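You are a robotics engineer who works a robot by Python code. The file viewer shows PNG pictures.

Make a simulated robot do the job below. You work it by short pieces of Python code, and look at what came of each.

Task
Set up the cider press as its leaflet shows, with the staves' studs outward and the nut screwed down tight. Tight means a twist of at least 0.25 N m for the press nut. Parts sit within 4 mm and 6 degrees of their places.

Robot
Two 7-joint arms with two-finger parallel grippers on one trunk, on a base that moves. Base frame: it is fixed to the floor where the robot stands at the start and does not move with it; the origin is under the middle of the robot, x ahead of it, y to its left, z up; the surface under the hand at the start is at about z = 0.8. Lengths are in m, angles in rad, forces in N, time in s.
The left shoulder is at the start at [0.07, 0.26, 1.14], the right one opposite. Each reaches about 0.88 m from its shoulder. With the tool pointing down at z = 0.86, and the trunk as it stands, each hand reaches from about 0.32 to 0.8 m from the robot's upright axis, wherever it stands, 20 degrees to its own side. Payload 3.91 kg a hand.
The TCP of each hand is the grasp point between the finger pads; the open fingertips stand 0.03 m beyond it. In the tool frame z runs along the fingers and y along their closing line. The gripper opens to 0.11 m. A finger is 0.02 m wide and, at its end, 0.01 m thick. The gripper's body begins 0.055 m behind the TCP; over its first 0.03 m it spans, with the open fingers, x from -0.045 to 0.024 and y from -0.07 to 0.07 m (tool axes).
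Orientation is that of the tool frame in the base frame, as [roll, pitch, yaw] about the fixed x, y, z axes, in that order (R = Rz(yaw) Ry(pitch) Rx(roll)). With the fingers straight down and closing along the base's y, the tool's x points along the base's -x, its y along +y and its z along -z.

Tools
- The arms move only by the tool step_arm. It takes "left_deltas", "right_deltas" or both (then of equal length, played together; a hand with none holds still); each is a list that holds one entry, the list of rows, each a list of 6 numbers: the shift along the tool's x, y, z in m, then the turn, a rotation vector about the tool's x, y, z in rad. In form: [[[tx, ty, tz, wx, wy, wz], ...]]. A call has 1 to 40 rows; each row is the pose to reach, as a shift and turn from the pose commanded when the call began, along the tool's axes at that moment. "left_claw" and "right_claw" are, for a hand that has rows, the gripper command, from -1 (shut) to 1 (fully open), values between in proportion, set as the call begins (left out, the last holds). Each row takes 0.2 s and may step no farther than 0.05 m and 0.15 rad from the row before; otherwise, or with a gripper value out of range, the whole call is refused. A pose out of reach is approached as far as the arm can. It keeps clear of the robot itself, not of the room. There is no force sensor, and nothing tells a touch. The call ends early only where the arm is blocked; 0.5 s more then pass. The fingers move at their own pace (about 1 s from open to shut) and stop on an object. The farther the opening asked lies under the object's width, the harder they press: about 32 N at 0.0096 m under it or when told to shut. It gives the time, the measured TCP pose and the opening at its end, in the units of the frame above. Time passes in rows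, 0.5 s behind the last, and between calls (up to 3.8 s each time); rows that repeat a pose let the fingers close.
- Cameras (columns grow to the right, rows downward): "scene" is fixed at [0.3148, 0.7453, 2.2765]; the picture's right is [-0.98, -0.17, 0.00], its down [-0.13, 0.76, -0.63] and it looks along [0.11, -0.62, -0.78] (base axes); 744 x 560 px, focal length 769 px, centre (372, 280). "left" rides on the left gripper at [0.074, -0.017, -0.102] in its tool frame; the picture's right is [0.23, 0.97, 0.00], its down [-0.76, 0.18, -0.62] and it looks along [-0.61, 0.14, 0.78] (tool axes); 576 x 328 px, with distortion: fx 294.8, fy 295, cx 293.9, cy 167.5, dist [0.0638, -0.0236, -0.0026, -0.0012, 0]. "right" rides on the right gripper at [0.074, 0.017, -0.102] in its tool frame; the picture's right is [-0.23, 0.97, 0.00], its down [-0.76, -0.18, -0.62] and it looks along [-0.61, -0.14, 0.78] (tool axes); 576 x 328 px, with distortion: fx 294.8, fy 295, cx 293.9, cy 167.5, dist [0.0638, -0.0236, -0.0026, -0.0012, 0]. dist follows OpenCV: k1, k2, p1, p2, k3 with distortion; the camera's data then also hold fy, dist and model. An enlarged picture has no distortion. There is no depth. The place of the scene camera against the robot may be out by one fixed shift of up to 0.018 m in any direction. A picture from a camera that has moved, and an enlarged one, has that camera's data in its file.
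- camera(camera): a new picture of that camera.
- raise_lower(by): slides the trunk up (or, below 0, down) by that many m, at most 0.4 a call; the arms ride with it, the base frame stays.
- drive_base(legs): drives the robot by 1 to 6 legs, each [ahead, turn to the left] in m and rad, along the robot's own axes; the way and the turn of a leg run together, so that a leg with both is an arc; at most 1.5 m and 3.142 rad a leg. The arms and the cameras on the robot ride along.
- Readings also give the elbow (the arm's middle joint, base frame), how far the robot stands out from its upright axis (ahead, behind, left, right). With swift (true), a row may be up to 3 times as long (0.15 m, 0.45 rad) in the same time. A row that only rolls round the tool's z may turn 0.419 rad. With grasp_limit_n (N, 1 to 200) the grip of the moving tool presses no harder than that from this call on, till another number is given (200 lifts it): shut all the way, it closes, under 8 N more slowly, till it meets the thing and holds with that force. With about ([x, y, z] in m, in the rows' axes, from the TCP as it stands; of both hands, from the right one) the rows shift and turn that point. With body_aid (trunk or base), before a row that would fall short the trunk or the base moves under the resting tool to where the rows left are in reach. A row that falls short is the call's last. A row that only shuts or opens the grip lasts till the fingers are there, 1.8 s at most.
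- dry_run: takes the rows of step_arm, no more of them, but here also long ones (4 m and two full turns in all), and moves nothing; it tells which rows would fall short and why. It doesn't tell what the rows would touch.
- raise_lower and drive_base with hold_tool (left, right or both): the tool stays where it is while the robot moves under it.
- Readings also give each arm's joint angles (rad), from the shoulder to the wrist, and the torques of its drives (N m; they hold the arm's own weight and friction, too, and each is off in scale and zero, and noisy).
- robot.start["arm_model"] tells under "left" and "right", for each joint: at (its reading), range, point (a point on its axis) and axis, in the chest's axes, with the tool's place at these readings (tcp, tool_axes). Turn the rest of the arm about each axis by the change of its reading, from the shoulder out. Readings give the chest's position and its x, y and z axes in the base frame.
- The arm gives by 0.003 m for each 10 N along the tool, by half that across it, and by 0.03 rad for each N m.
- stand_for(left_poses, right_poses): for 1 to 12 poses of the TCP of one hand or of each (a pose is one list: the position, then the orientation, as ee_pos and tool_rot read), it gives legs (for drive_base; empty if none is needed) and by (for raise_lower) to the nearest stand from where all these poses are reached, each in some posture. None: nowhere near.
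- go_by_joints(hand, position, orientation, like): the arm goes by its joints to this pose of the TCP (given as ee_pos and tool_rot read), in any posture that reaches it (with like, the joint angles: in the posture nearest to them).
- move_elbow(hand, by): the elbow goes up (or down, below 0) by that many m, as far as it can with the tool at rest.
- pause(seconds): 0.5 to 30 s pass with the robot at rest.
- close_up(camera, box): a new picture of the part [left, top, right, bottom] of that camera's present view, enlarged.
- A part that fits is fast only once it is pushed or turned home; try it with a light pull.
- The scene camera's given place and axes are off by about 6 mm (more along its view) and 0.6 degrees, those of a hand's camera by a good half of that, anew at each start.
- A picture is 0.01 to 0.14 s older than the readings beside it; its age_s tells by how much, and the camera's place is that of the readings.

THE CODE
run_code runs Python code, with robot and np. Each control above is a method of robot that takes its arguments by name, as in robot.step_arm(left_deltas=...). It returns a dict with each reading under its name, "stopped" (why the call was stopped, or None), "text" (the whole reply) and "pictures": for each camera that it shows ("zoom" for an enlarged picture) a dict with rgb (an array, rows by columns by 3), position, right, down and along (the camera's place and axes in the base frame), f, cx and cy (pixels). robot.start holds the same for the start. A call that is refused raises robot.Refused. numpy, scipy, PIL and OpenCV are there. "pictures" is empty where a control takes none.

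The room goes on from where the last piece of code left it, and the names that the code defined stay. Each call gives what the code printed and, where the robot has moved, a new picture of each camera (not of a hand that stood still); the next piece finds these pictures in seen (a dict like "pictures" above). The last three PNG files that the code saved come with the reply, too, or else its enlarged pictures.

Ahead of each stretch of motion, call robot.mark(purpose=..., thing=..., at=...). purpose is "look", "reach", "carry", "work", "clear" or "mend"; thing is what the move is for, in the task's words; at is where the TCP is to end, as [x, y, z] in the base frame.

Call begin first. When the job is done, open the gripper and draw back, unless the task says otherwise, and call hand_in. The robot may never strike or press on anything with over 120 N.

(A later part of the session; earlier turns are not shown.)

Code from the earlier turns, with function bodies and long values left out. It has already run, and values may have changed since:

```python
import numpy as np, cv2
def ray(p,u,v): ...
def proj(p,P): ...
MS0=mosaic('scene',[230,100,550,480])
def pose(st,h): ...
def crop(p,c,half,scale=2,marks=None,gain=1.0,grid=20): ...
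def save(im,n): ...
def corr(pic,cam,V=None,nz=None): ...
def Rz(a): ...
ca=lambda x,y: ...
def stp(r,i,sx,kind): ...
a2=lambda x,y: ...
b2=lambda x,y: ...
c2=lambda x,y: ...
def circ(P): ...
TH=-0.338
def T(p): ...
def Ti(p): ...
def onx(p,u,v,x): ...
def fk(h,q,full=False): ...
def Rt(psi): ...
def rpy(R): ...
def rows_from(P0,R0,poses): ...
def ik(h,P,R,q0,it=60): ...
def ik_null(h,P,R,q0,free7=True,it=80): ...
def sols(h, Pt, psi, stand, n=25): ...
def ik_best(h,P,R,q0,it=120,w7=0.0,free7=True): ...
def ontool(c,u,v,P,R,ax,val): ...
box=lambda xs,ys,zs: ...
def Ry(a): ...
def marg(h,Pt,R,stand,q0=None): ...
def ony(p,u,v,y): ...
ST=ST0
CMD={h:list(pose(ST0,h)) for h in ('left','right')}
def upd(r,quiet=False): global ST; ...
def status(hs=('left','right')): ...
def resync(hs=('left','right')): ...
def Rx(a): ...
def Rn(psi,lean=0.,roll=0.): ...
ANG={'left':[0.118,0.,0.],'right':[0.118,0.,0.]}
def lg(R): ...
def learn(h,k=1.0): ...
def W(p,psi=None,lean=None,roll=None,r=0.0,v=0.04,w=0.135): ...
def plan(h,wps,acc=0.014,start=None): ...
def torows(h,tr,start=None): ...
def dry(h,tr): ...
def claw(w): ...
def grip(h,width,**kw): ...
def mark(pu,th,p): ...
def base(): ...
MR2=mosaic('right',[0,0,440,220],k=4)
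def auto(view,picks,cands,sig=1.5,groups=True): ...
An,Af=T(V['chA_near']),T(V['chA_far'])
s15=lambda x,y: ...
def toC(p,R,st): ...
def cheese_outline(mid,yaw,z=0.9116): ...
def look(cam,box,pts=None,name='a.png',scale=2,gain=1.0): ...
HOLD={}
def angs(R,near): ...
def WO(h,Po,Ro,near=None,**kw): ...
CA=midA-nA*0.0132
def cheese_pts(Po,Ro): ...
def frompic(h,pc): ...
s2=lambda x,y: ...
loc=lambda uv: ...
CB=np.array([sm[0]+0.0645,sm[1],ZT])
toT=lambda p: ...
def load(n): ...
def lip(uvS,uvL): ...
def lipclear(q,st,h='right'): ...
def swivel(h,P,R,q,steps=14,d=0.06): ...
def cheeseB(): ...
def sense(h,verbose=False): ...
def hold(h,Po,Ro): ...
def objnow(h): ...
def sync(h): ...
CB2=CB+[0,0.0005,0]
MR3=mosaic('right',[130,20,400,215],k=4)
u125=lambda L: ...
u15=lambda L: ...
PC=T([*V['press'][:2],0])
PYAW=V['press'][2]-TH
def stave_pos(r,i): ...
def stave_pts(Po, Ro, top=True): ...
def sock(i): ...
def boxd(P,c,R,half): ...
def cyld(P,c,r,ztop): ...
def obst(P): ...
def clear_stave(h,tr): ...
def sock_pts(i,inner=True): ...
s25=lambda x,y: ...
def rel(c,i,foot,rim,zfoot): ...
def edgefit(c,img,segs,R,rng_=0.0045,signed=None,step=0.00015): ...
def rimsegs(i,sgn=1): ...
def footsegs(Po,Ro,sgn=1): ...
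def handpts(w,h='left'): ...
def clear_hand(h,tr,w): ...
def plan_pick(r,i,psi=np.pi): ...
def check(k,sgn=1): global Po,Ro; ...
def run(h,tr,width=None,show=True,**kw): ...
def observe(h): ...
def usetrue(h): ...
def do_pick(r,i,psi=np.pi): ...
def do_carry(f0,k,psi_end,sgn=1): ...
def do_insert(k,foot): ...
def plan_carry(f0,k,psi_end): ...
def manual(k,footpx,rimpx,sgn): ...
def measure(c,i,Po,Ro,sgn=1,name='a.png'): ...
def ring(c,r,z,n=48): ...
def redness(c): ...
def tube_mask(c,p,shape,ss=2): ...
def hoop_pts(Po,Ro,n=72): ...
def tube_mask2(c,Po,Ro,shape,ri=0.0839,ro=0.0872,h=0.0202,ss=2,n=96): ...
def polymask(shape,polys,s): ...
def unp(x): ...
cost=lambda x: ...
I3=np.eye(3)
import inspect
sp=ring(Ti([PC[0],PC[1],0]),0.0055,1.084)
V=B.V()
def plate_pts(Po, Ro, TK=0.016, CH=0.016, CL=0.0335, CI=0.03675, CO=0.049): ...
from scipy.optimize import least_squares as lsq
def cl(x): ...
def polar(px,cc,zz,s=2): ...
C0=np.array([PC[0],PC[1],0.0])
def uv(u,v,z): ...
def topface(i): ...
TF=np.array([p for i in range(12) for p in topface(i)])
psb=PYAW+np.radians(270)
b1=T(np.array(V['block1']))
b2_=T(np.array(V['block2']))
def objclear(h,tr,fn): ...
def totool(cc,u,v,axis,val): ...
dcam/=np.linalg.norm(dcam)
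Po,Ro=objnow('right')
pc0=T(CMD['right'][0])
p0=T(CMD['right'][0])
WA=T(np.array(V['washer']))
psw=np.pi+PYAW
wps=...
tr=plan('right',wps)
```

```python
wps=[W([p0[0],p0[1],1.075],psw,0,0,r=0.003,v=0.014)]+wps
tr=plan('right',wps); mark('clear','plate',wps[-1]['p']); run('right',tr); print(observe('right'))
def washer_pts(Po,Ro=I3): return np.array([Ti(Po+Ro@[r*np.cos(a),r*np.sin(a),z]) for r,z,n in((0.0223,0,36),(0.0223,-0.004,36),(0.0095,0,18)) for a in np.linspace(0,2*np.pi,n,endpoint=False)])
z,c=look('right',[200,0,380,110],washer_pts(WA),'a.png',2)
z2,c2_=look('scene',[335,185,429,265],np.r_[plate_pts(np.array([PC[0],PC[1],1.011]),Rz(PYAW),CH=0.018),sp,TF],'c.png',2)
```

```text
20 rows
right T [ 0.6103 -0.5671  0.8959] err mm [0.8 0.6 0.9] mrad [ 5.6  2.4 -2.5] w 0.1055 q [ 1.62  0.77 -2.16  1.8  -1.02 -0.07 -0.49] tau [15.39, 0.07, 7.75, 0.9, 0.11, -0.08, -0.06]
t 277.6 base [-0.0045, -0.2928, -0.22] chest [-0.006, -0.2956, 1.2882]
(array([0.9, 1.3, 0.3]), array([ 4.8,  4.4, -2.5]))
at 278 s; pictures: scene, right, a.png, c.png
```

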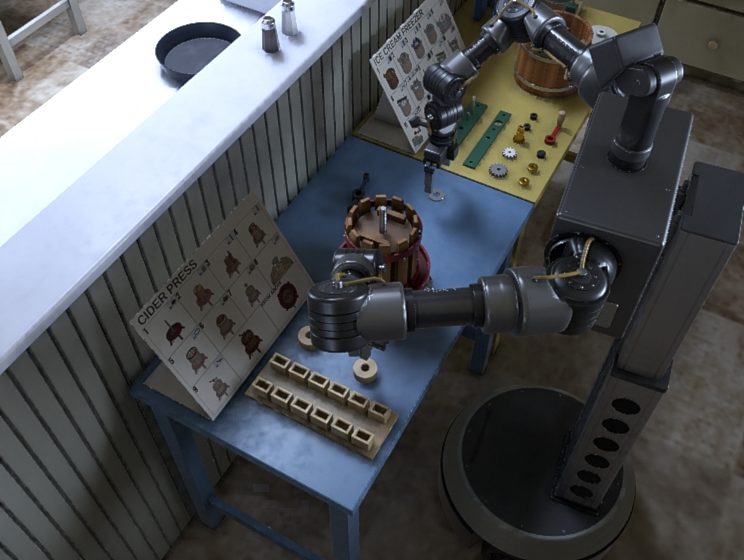

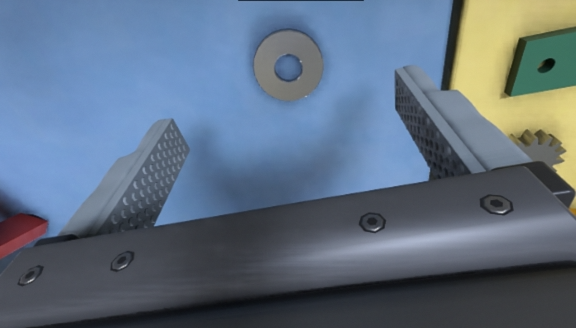

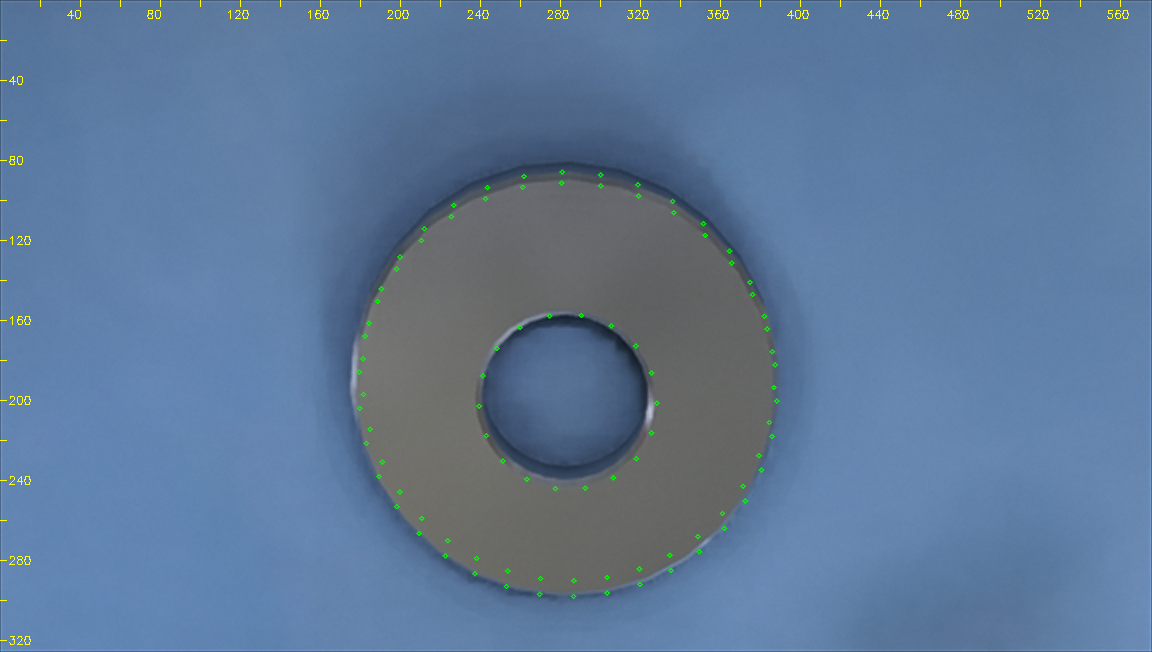

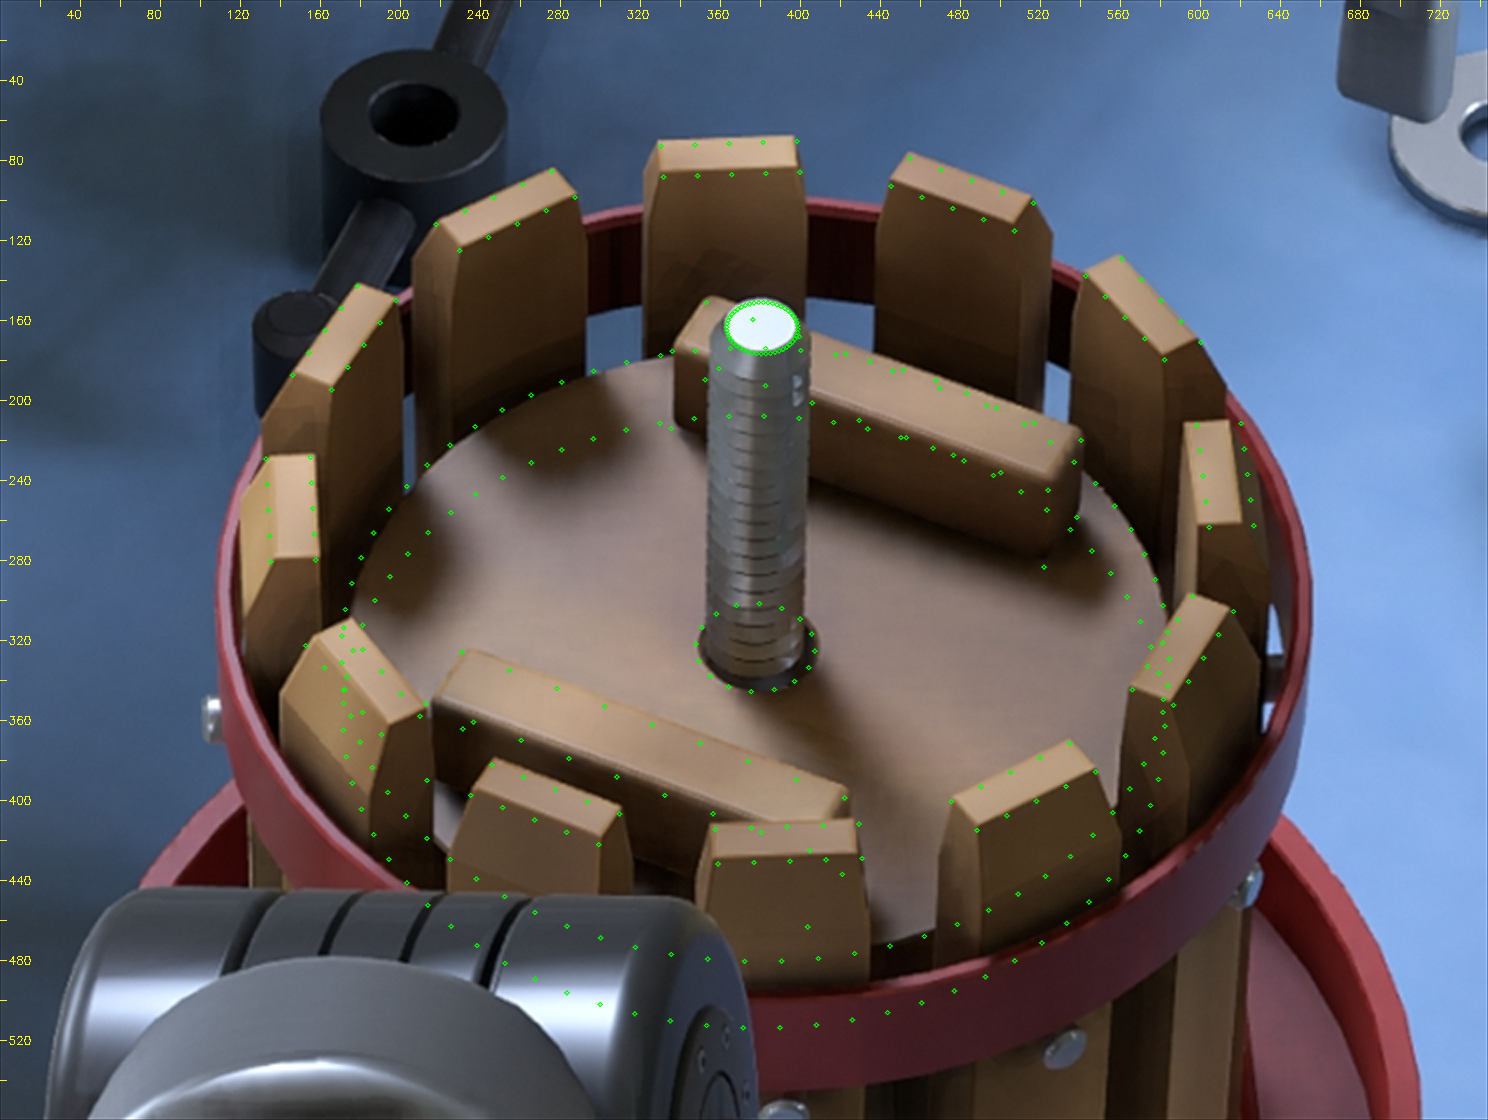

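```python
def block_pts(Po,Ro=I3): return np.array([Ti(Po+Ro@[r*np.cos(a),r*np.sin(a),z]) for r,z,n in((0.0268,0,36),(0.0268,-0.022,36),(0.0095,0,18)) for a in np.linspace(0,2*np.pi,n,endpoint=False)])
z,c=look('left',[220,10,560,200],np.r_[block_pts(b1),block_pts(b2_)],'a.png',2)
print(type(MS0), list(MS0.keys()) if isinstance(MS0,dict) else None, MS0['rgb'].shape)
print(T(np.array(An)[:3]) if np.size(An)>=3 else An, Af, CA, CB, CB2)
cs=corr(MS0,'scene'); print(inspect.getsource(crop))
```

```text
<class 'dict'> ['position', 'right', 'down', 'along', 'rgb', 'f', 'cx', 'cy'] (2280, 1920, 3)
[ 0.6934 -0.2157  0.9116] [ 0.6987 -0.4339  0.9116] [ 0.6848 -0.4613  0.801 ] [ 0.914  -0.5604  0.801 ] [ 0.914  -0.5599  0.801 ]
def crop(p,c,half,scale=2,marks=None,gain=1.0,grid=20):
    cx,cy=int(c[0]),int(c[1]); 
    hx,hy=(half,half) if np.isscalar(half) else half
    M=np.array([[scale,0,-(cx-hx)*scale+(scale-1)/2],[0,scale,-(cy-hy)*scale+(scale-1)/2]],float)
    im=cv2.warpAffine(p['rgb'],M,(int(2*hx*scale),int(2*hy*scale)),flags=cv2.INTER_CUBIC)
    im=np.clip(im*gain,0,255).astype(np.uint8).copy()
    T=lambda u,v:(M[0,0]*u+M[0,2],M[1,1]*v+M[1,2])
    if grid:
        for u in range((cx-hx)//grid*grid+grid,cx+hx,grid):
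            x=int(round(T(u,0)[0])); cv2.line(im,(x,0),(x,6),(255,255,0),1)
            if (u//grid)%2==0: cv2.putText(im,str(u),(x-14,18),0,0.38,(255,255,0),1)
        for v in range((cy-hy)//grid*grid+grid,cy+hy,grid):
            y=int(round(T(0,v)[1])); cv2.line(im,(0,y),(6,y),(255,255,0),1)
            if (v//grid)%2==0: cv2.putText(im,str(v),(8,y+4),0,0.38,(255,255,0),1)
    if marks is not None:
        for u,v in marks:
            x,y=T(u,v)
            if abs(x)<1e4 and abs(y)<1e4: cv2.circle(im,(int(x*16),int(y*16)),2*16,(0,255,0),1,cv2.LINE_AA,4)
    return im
at 278 s; pictures: a.png
```

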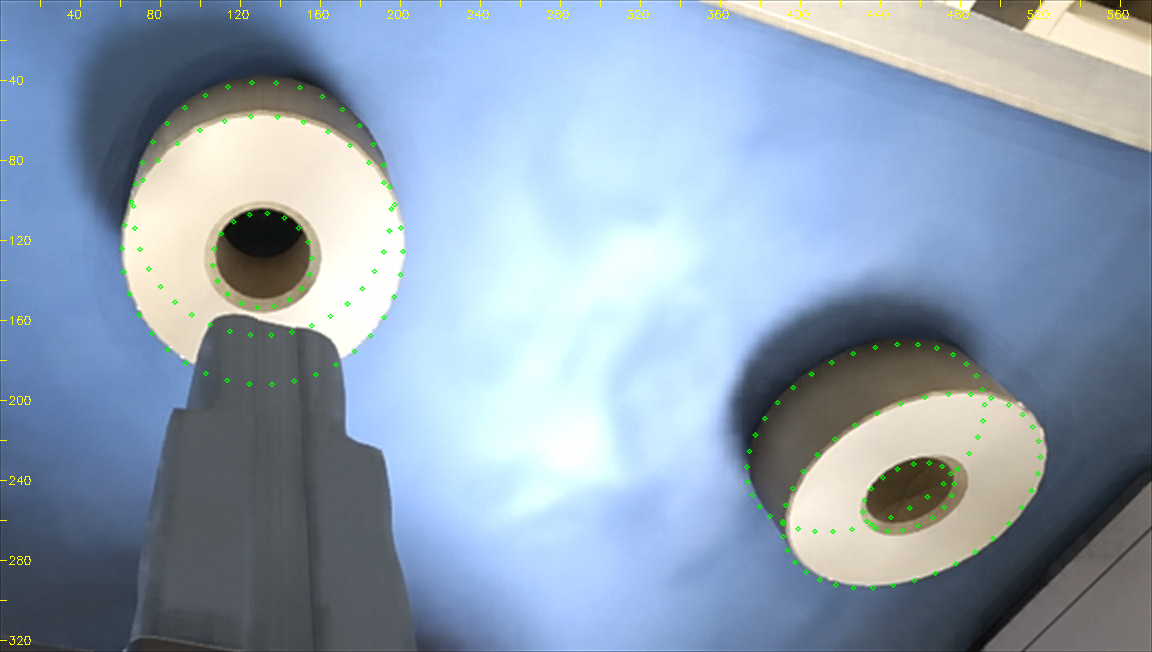

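```python
pts=np.array([Ti(C0+[0,0,zz]+0.008*dcam) for zz in (0.8785,0.989,0.995,1.084)])
u=proj(cs,pts); print(u)
save(crop(MS0,u[1],(230,230),2.4,u,gain=1.3),'a.png')
for nm in ['MR2','MR3','ML2','ML3','MS1','MS2','MS3']:
    M=globals()[nm]; cam={'R':'right','L':'left','S':'scene'}[nm[1]]
    try:
        cc=corr(M,cam); print(nm,M['rgb'].shape,T(np.array(M['position'])).round(3),proj(cc,pts).round(0).tolist())
    except Exception as e: print(nm,e)
u2=proj(cs,np.array([An,Af])); print(u2)
save(crop(MS0,u2.mean(0),(380,300),1.6,None,gain=1.2),'b.png')
```

```text
[[ 911.2219 1029.3591]
 [ 915.2608  842.502 ]
 [ 915.4916  831.8213]
 [ 919.0694  666.2982]]
MR2 (880, 1760, 3) [ 0.749 -0.473  1.202] [[478.0, 575.0], [280.0, 819.0], [266.0, 836.0], [-11.0, 1177.0]]
MR3 (780, 1080, 3) [ 0.559 -0.594  1.274] [[790.0, 695.0], [815.0, 893.0], [817.0, 905.0], [846.0, 1134.0]]
ML2 (860, 1544, 3) [0.676 0.129 1.232] [[1351.0, 390.0], [1619.0, 582.0], [1638.0, 595.0], [2012.0, 863.0]]
ML3 (640, 1544, 3) [0.588 0.118 1.233] [[1531.0, 100.0], [1923.0, 229.0], [1952.0, 239.0], [2575.0, 444.0]]
MS1 (1020, 1020, 3) [0.05  0.808 2.276] [[371.0, 609.0], [375.0, 423.0], [375.0, 412.0], [379.0, 246.0]]
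MS2 (450, 600, 3) [0.05  0.808 2.276] [[-229.0, 549.0], [-225.0, 363.0], [-225.0, 352.0], [-221.0, 186.0]]
MS3 (720, 744, 3) [0.05  0.808 2.276] [[191.0, 909.0], [195.0, 723.0], [195.0, 712.0], [199.0, 546.0]]
[[678.1693 852.7128]
 [392.9193 814.3782]]
at 278 s; pictures: a.png, b.png
```

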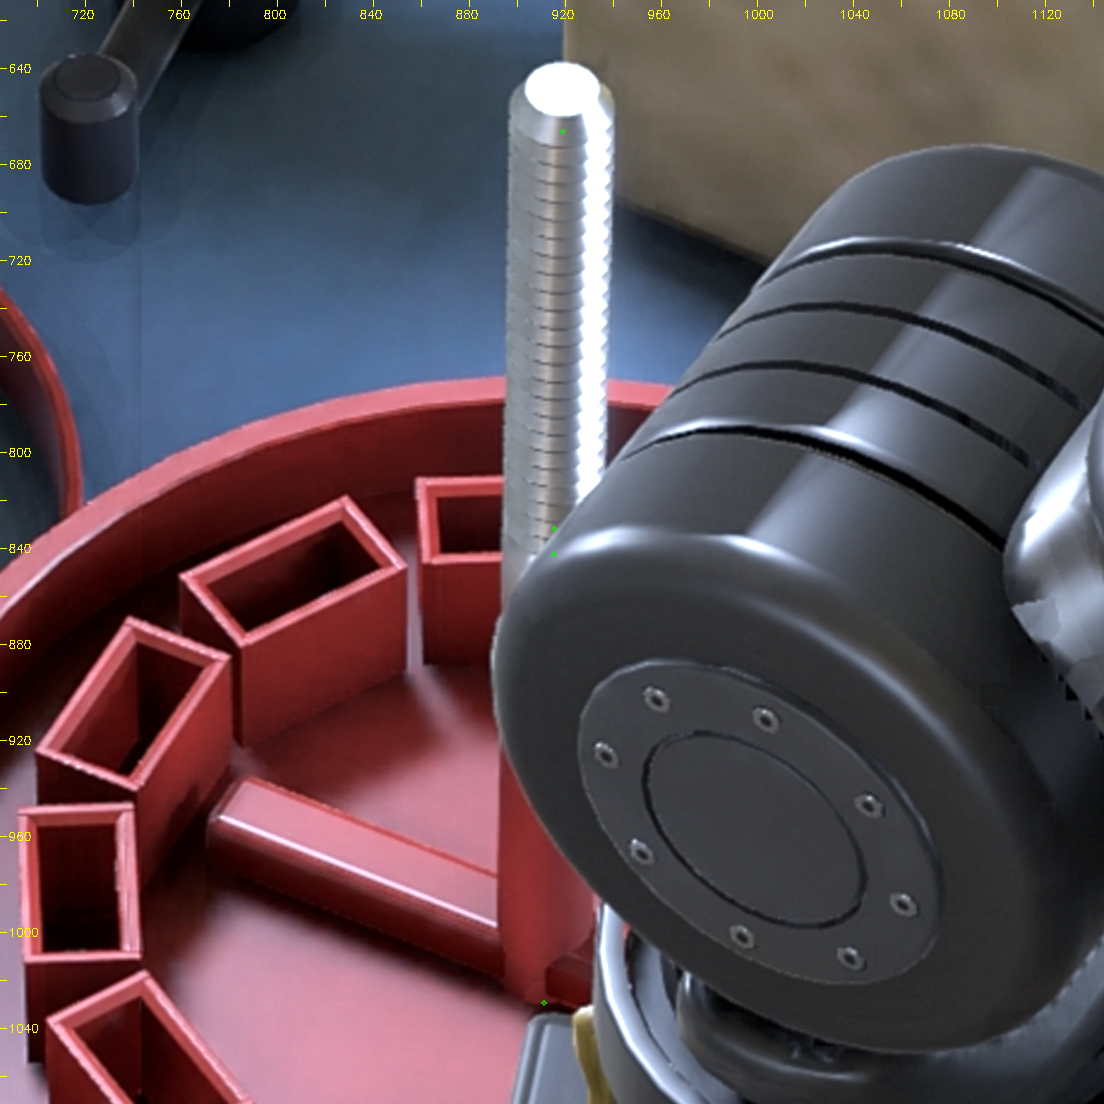

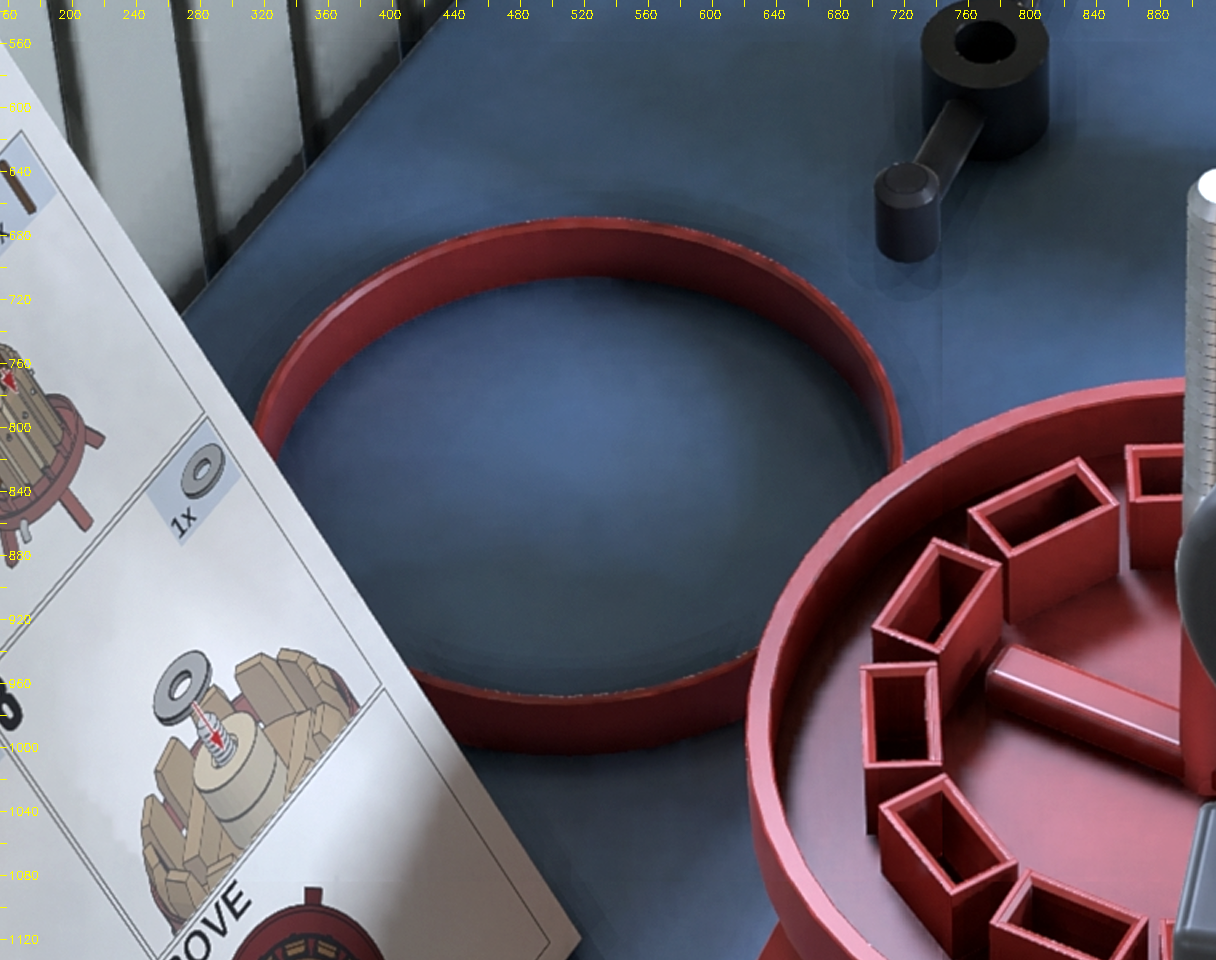

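```python
u2=proj(cs,np.array([An,Af])); 
save(crop(MS0,(1100,560),(380,300),1.6,None,gain=1.2),'a.png')
save(crop(MR2,(880,440),(880,440),0.8,None,gain=1.2),'b.png')
save(crop(MR3,(540,390),(540,390),1.2,None,gain=1.2),'c.png')
```

```text
at 278 s; pictures: a.png, b.png, c.png
```

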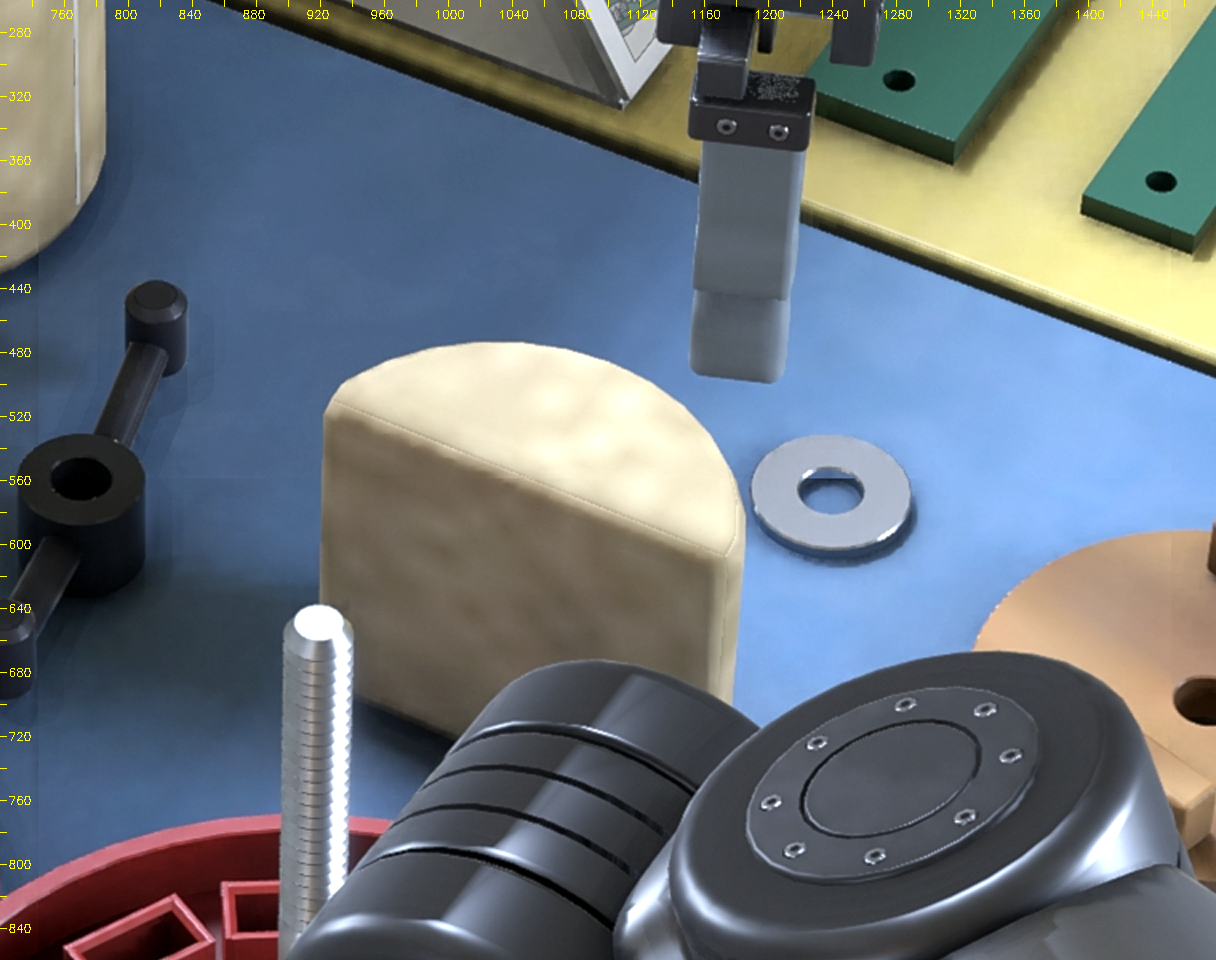

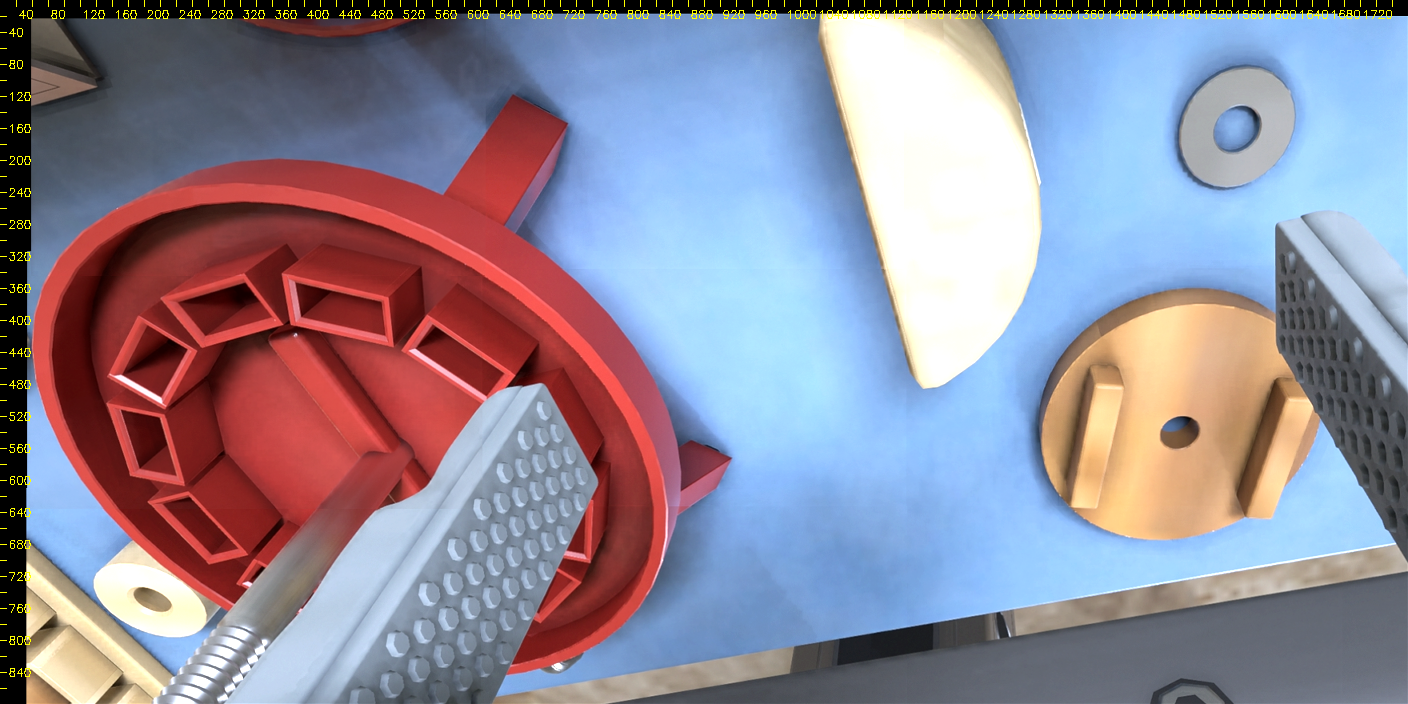

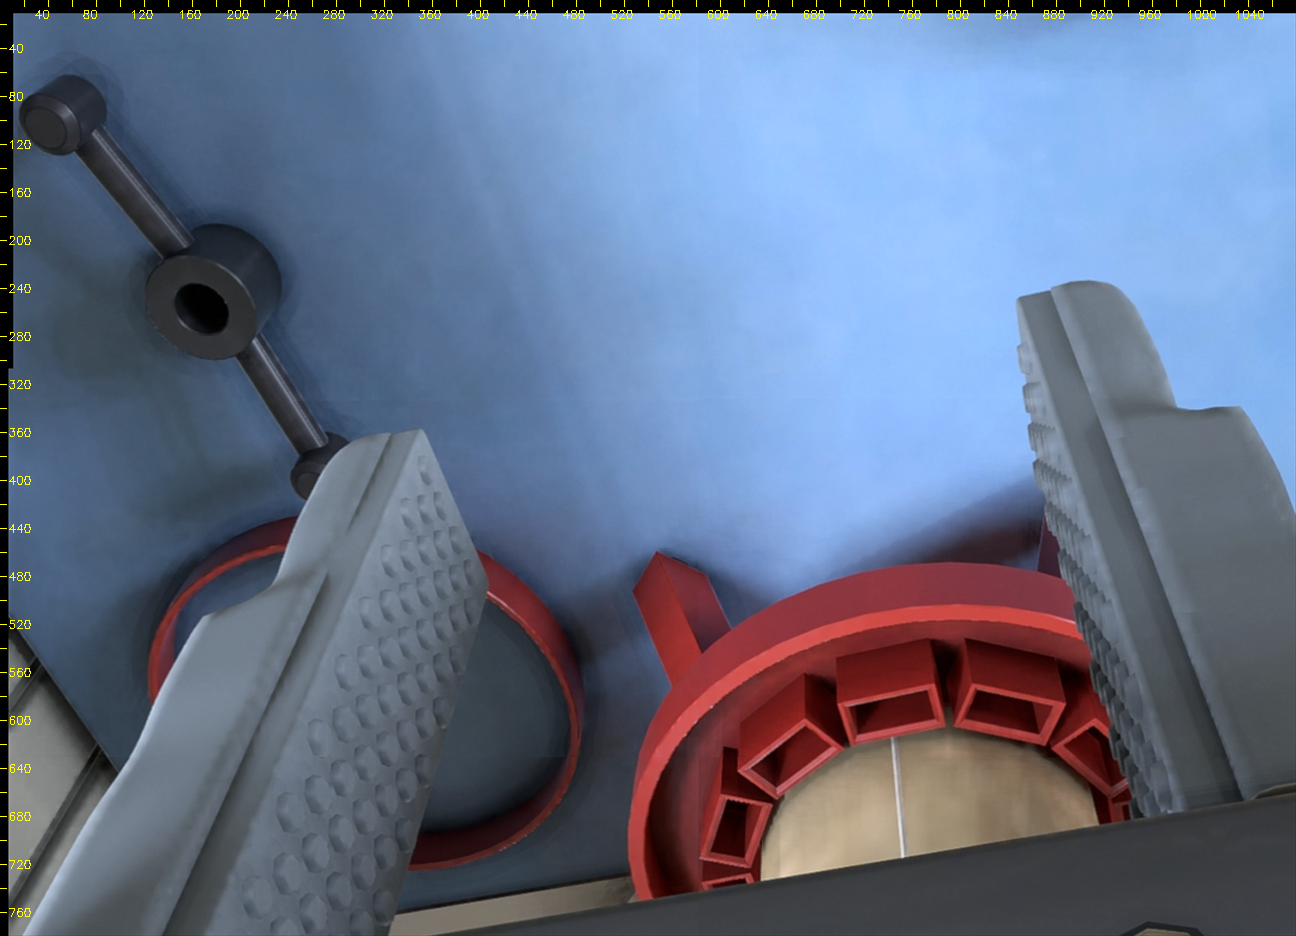

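```python
cp=np.array([0.074,-0.017,-0.102]); cr=np.array([0.23,0.97,0]); cd=np.array([-0.76,0.18,-0.62]); ca=np.array([-0.61,0.14,0.78])
az=PYAW+np.radians(105); eg=np.array([np.cos(az),np.sin(az),0]); tgt=C0+0.065*eg+[0,0,0.992]
best=[]
for psi in np.radians(np.arange(215,330,5)):
  for lean in np.radians(np.arange(-40,41,5)):
    for roll in np.radians(np.arange(-40,41,5)):
        Rt_=Rz(TH).T@Rn(psi,lean,roll)
        camp=C0+0.27*eg+[0,0,1.045]; p=camp-Rt_@cp
        d=Rt_.T@(tgt-camp); 
        if d@ca<=0: continue
        u=293.9+294.8*(d@cr)/(d@ca); v=167.5+295*(d@cd)/(d@ca)
        free=(430<u<545 and v<178+(u-75)*0.151-22) or (545<=u<555 and v<260) or (25<u<160 and v<150)
        if free and v>30:
            best.append((np.linalg.norm(lg(Rn(psi,lean,roll)@Rn(psb,0,0).T)),np.degrees([psi,lean,roll]).round(),p.round(3),round(u),round(v)))
best.sort(key=lambda b:b[0]); 
for b in best[:8]: print(b)
```

```text
(np.float64(0.6687714784861444), array([240., -20., -15.]), array([ 0.493, -0.064,  0.982]), 434, 206)
(np.float64(0.6915673725450466), array([245., -30.,  -5.]), array([ 0.482, -0.069,  0.995]), 450, 199)
(np.float64(0.6946678590981519), array([255., -35.,   5.]), array([ 0.483, -0.072,  1.003]), 437, 206)
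(np.float64(0.696872674419136), array([240., -25., -10.]), array([ 0.482, -0.065,  0.988]), 456, 201)
(np.float64(0.7018228942174494), array([245., -30.,   0.]), array([ 0.473, -0.066,  0.994]), 474, 216)
(np.float64(0.7076996555319116), array([240., -25., -15.]), array([ 0.49 , -0.068,  0.991]), 433, 186)
(np.float64(0.7191228148963204), array([250., -35.,   0.]), array([ 0.482, -0.072,  1.004]), 445, 192)
(np.float64(0.7254617273520539), array([235., -20., -10.]), array([ 0.476, -0.058,  0.979]), 490, 215)
at 278 s; pictures: none, as the robot has not moved
```

```python
sync('left'); g1=np.array([b1[0],b1[1]+0.0005,0.836])
tr=plan('left',[W(g1,psb,0,0,v=0.009)],acc=0.008)
mark('reach','block',g1); run('left',tr,width=0.078)
z,c=look('left',[150,20,450,200],block_pts(b1),'a.png',1)
if abs(T(pose(ST,'left')[0])[2]-0.836)<0.002:
    grip('left',0.04); hold('left',b1,I3); print(HOLD['left'])
    z,c=look('left',[150,20,450,200],block_pts(b1),'b.png',2)
```

```text
9 rows
left T [0.5037 0.0134 0.8354] err mm [-0.  -2.6 -0.6] mrad [-0.5  1.8 -4.3] w 0.0776 q [ 1.49  0.53 -2.2   1.86 -0.94 -0.24  1.18] tau [17.22, 0.43, 8.08, 1.72, 0.17, -0.18, 0.02]
t 279.8 base [-0.0045, -0.2928, -0.22] chest [-0.0071, -0.2946, 1.2859]
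1 rows
left T [0.502  0.0157 0.8344] err mm [-0.8  0.2 -1.6] mrad [-0.5  1.8 -3.3] w 0.0526 q [ 1.49  0.53 -2.2   1.86 -0.94 -0.24  1.18] tau [17.72, -0.61, 8.57, 2.11, 0.02, -0.12, 0.1]
t 280.6 base [-0.0045, -0.2928, -0.22] chest [-0.007, -0.2944, 1.2859]
pic-reading [1.9 0.3 0.5] [ 1.4 -1.3  0. ]
(array([-0.0006, -0.0001,  0.0114]), array([[-0.0332,  0.9994, -0.0003],
       [ 0.9994,  0.0332, -0.0009],
       [-0.0009, -0.0003, -1.    ]]))
at 281 s; pictures: scene, left, a.png, b.png
```

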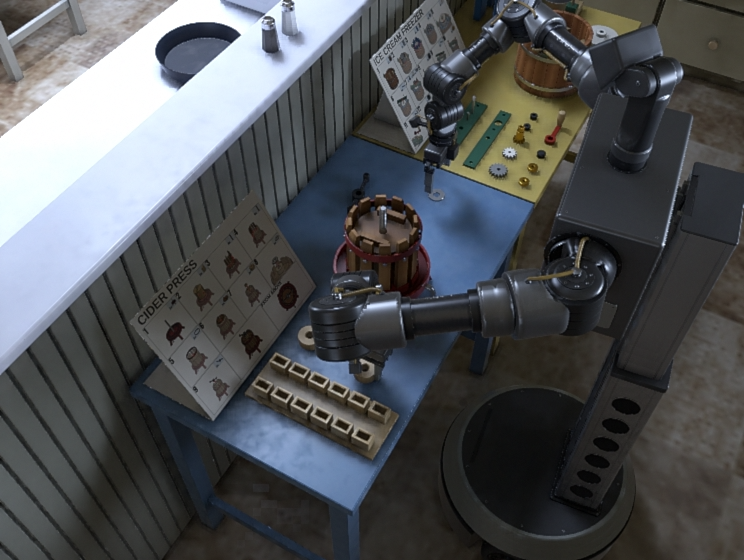

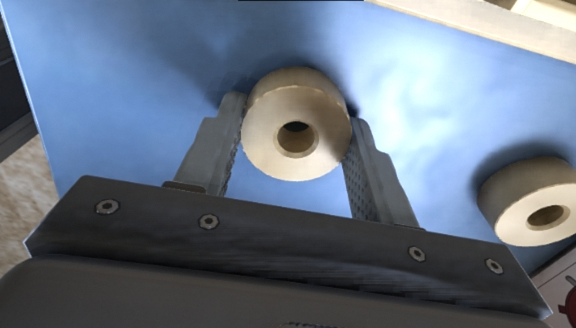

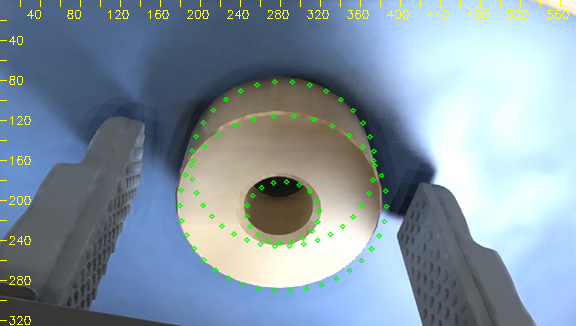

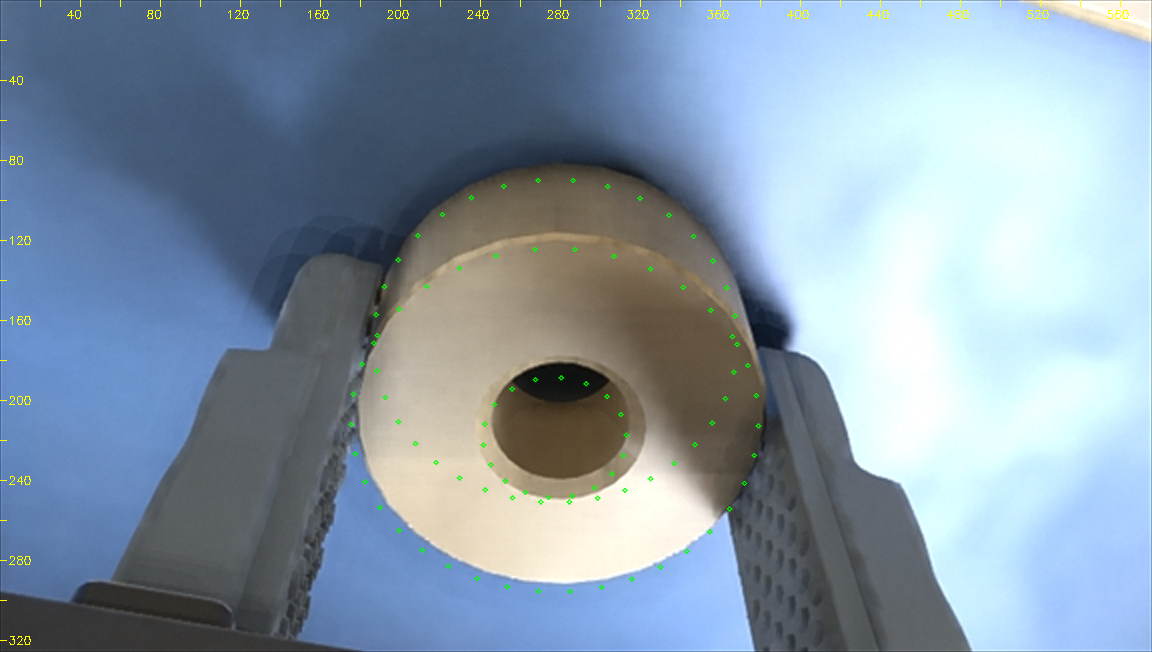

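```python
def inhand_circle(h,zp,px,zt,s=2):
    cc=corr(zp,h); P,R=frompic(h,zp); o=R.T@(np.array(cc['position'])-P); Q=[]
    for u,v in px:
        d=R.T@ray(cc,u/s,v/s); Q.append((o+d*(zt-o[2])/d[2])[:2])
    Q=np.array(Q); r=lsq(lambda x:np.linalg.norm(Q-x[:2],axis=1)-x[2],[*Q.mean(0),0.02]); return r.x.round(4),(r.fun*1e3).round(2)
print(inhand_circle('left',z,[(360,410),(400,308),(470,254),(560,234),(660,256),(730,320),(765,405),(728,515),(650,567),(560,583),(470,565),(400,520)],0.0118))
print(inhand_circle('left',z,[(478,425),(560,357),(646,425),(560,498),(500,378),(620,378),(620,477),(500,474)],0.0114))
```

```text
(array([ 0.0006, -0.0004,  0.0268]), array([-0.36, -0.26,  0.21,  0.4 ,  0.26, -0.63, -0.17,  0.38,  0.04, -0.15, -0.08,  0.35]))
(array([ 0.0009, -0.0005,  0.011 ]), array([-0.02, -0.04,  0.12,  0.08,  0.14, -0.13, -0.04, -0.11]))
at 281 s; pictures: none, as the robot has not moved
```

```python
HOLD['left']=(np.array([0.0008,-0.0002,0.0115]),HOLD['left'][1])
usetrue('left'); p0=T(CMD['left'][0]); print(p0)
wps=[W(p0+[0,0,0.04],r=0.025,v=0.025),W([0.482,-0.065,0.988],np.radians(240),np.radians(-25),np.radians(-10))]
tr=plan('left',wps); print(len(tr),dry('left',tr)); print(clear_hand('left',tr,0.054)); print(objclear('left',tr,block_pts))
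```

```text
[0.5027 0.0145 0.8351]
9 every row is in reach
[('rack', 0.058), ('rack', 0.061), ('rack', 0.073), ('tray', 0.072), ('tray', 0.055), ('tray', 0.045), ('tray', 0.051), ('s4', 0.055), ('s4', 0.052)]
[('rack', 0.044), ('rack', 0.045), ('rack', 0.056), ('tray', 0.072), ('tray', 0.058), ('tray', 0.049), ('tray', 0.052), ('tray', 0.059), ('tray', 0.062)]
at 281 s; pictures: scene
```

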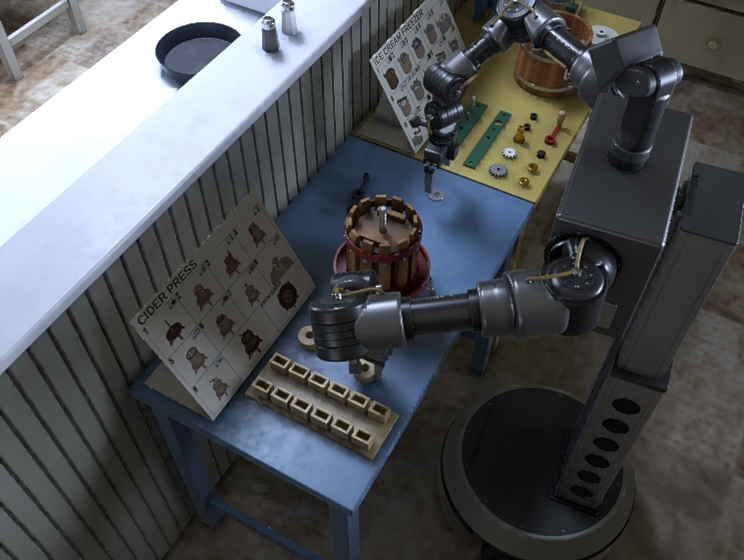

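```python
mark('carry','block',[PC[0],PC[1],1.045]); run('left',tr)
mk=np.array([Ti(C0+0.065*np.array([np.cos(az+d),np.sin(az+d),0])+[0,0,zz]) for zz in (0.98,0.985,0.99,0.995,1.0) for d in(-0.12,0.12)])
z,c=look('left',[400,160,520,240],mk,'a.png',2,gain=1.5)
z2,c2_=look('left',[380,100,576,300],None,'b.png',2,gain=1.2)
```

```text
9 rows
left T [ 0.4814 -0.0666  0.9872] err mm [-1.1 -1.3 -0.8] mrad [4.2 0.6 2.1] w 0.0526 q [ 1.67  0.73 -2.    2.14 -0.8   0.08  0.76] tau [15.79, -1.93, 9.72, 1.41, 0.97, 0.05, 0.08]
t 283.1 base [-0.0045, -0.2928, -0.22] chest [-0.0053, -0.2951, 1.2931]
at 283 s; pictures: scene, left, a.png, b.png
```

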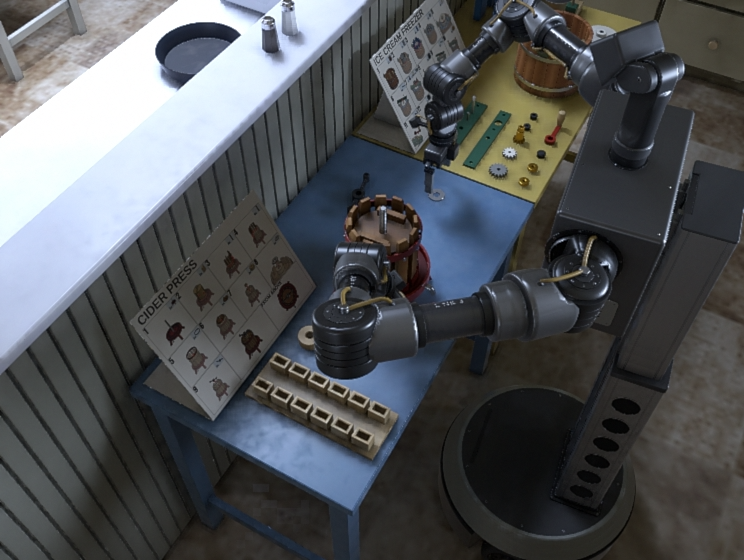

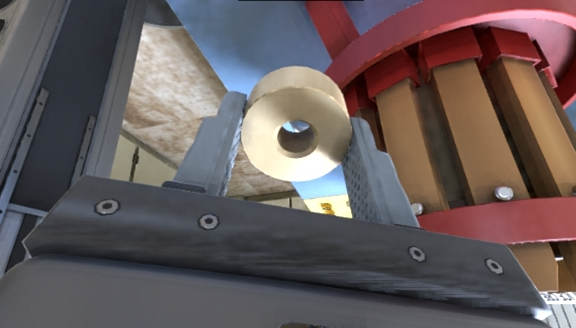

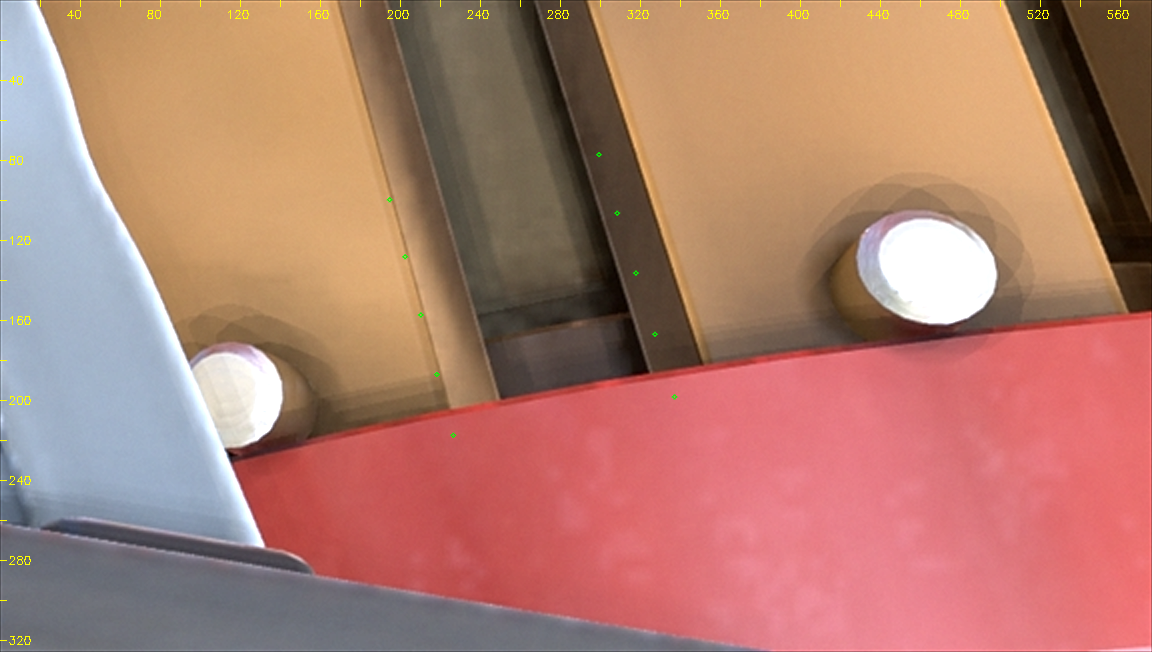

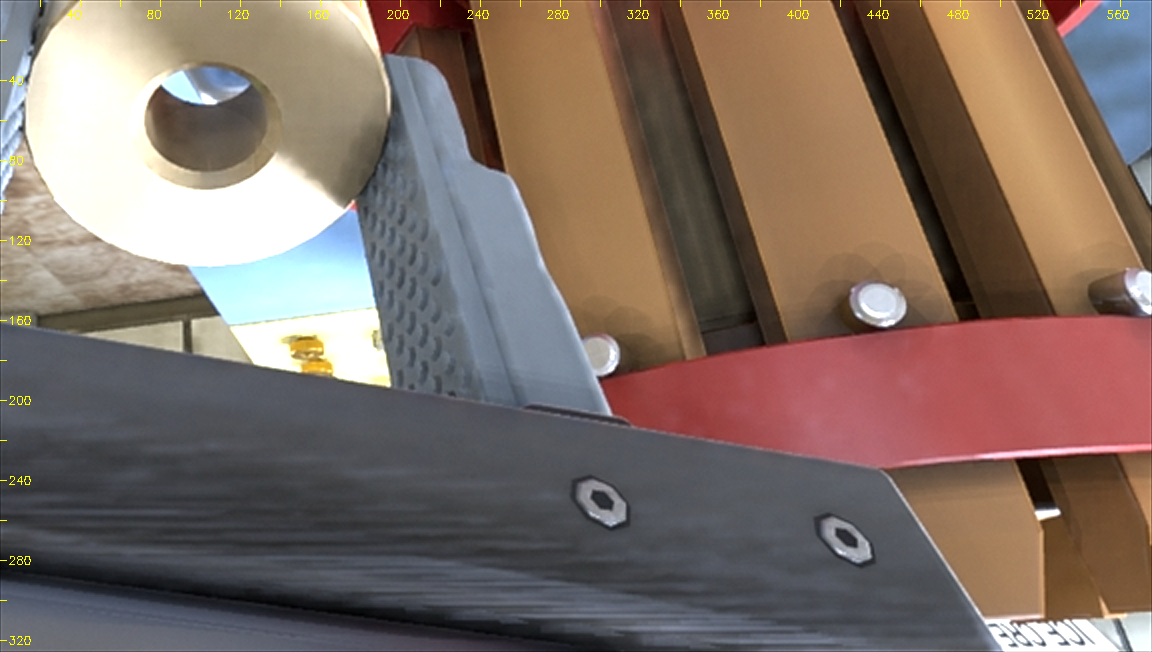

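```python
z,c=look('left',[440,180,490,215],None,'a.png',2,gain=3.5)
z2,c2_=look('left',[495,165,545,200],None,'b.png',2,gain=4.5)
```

```text
at 283 s; pictures: a.png, b.png
```

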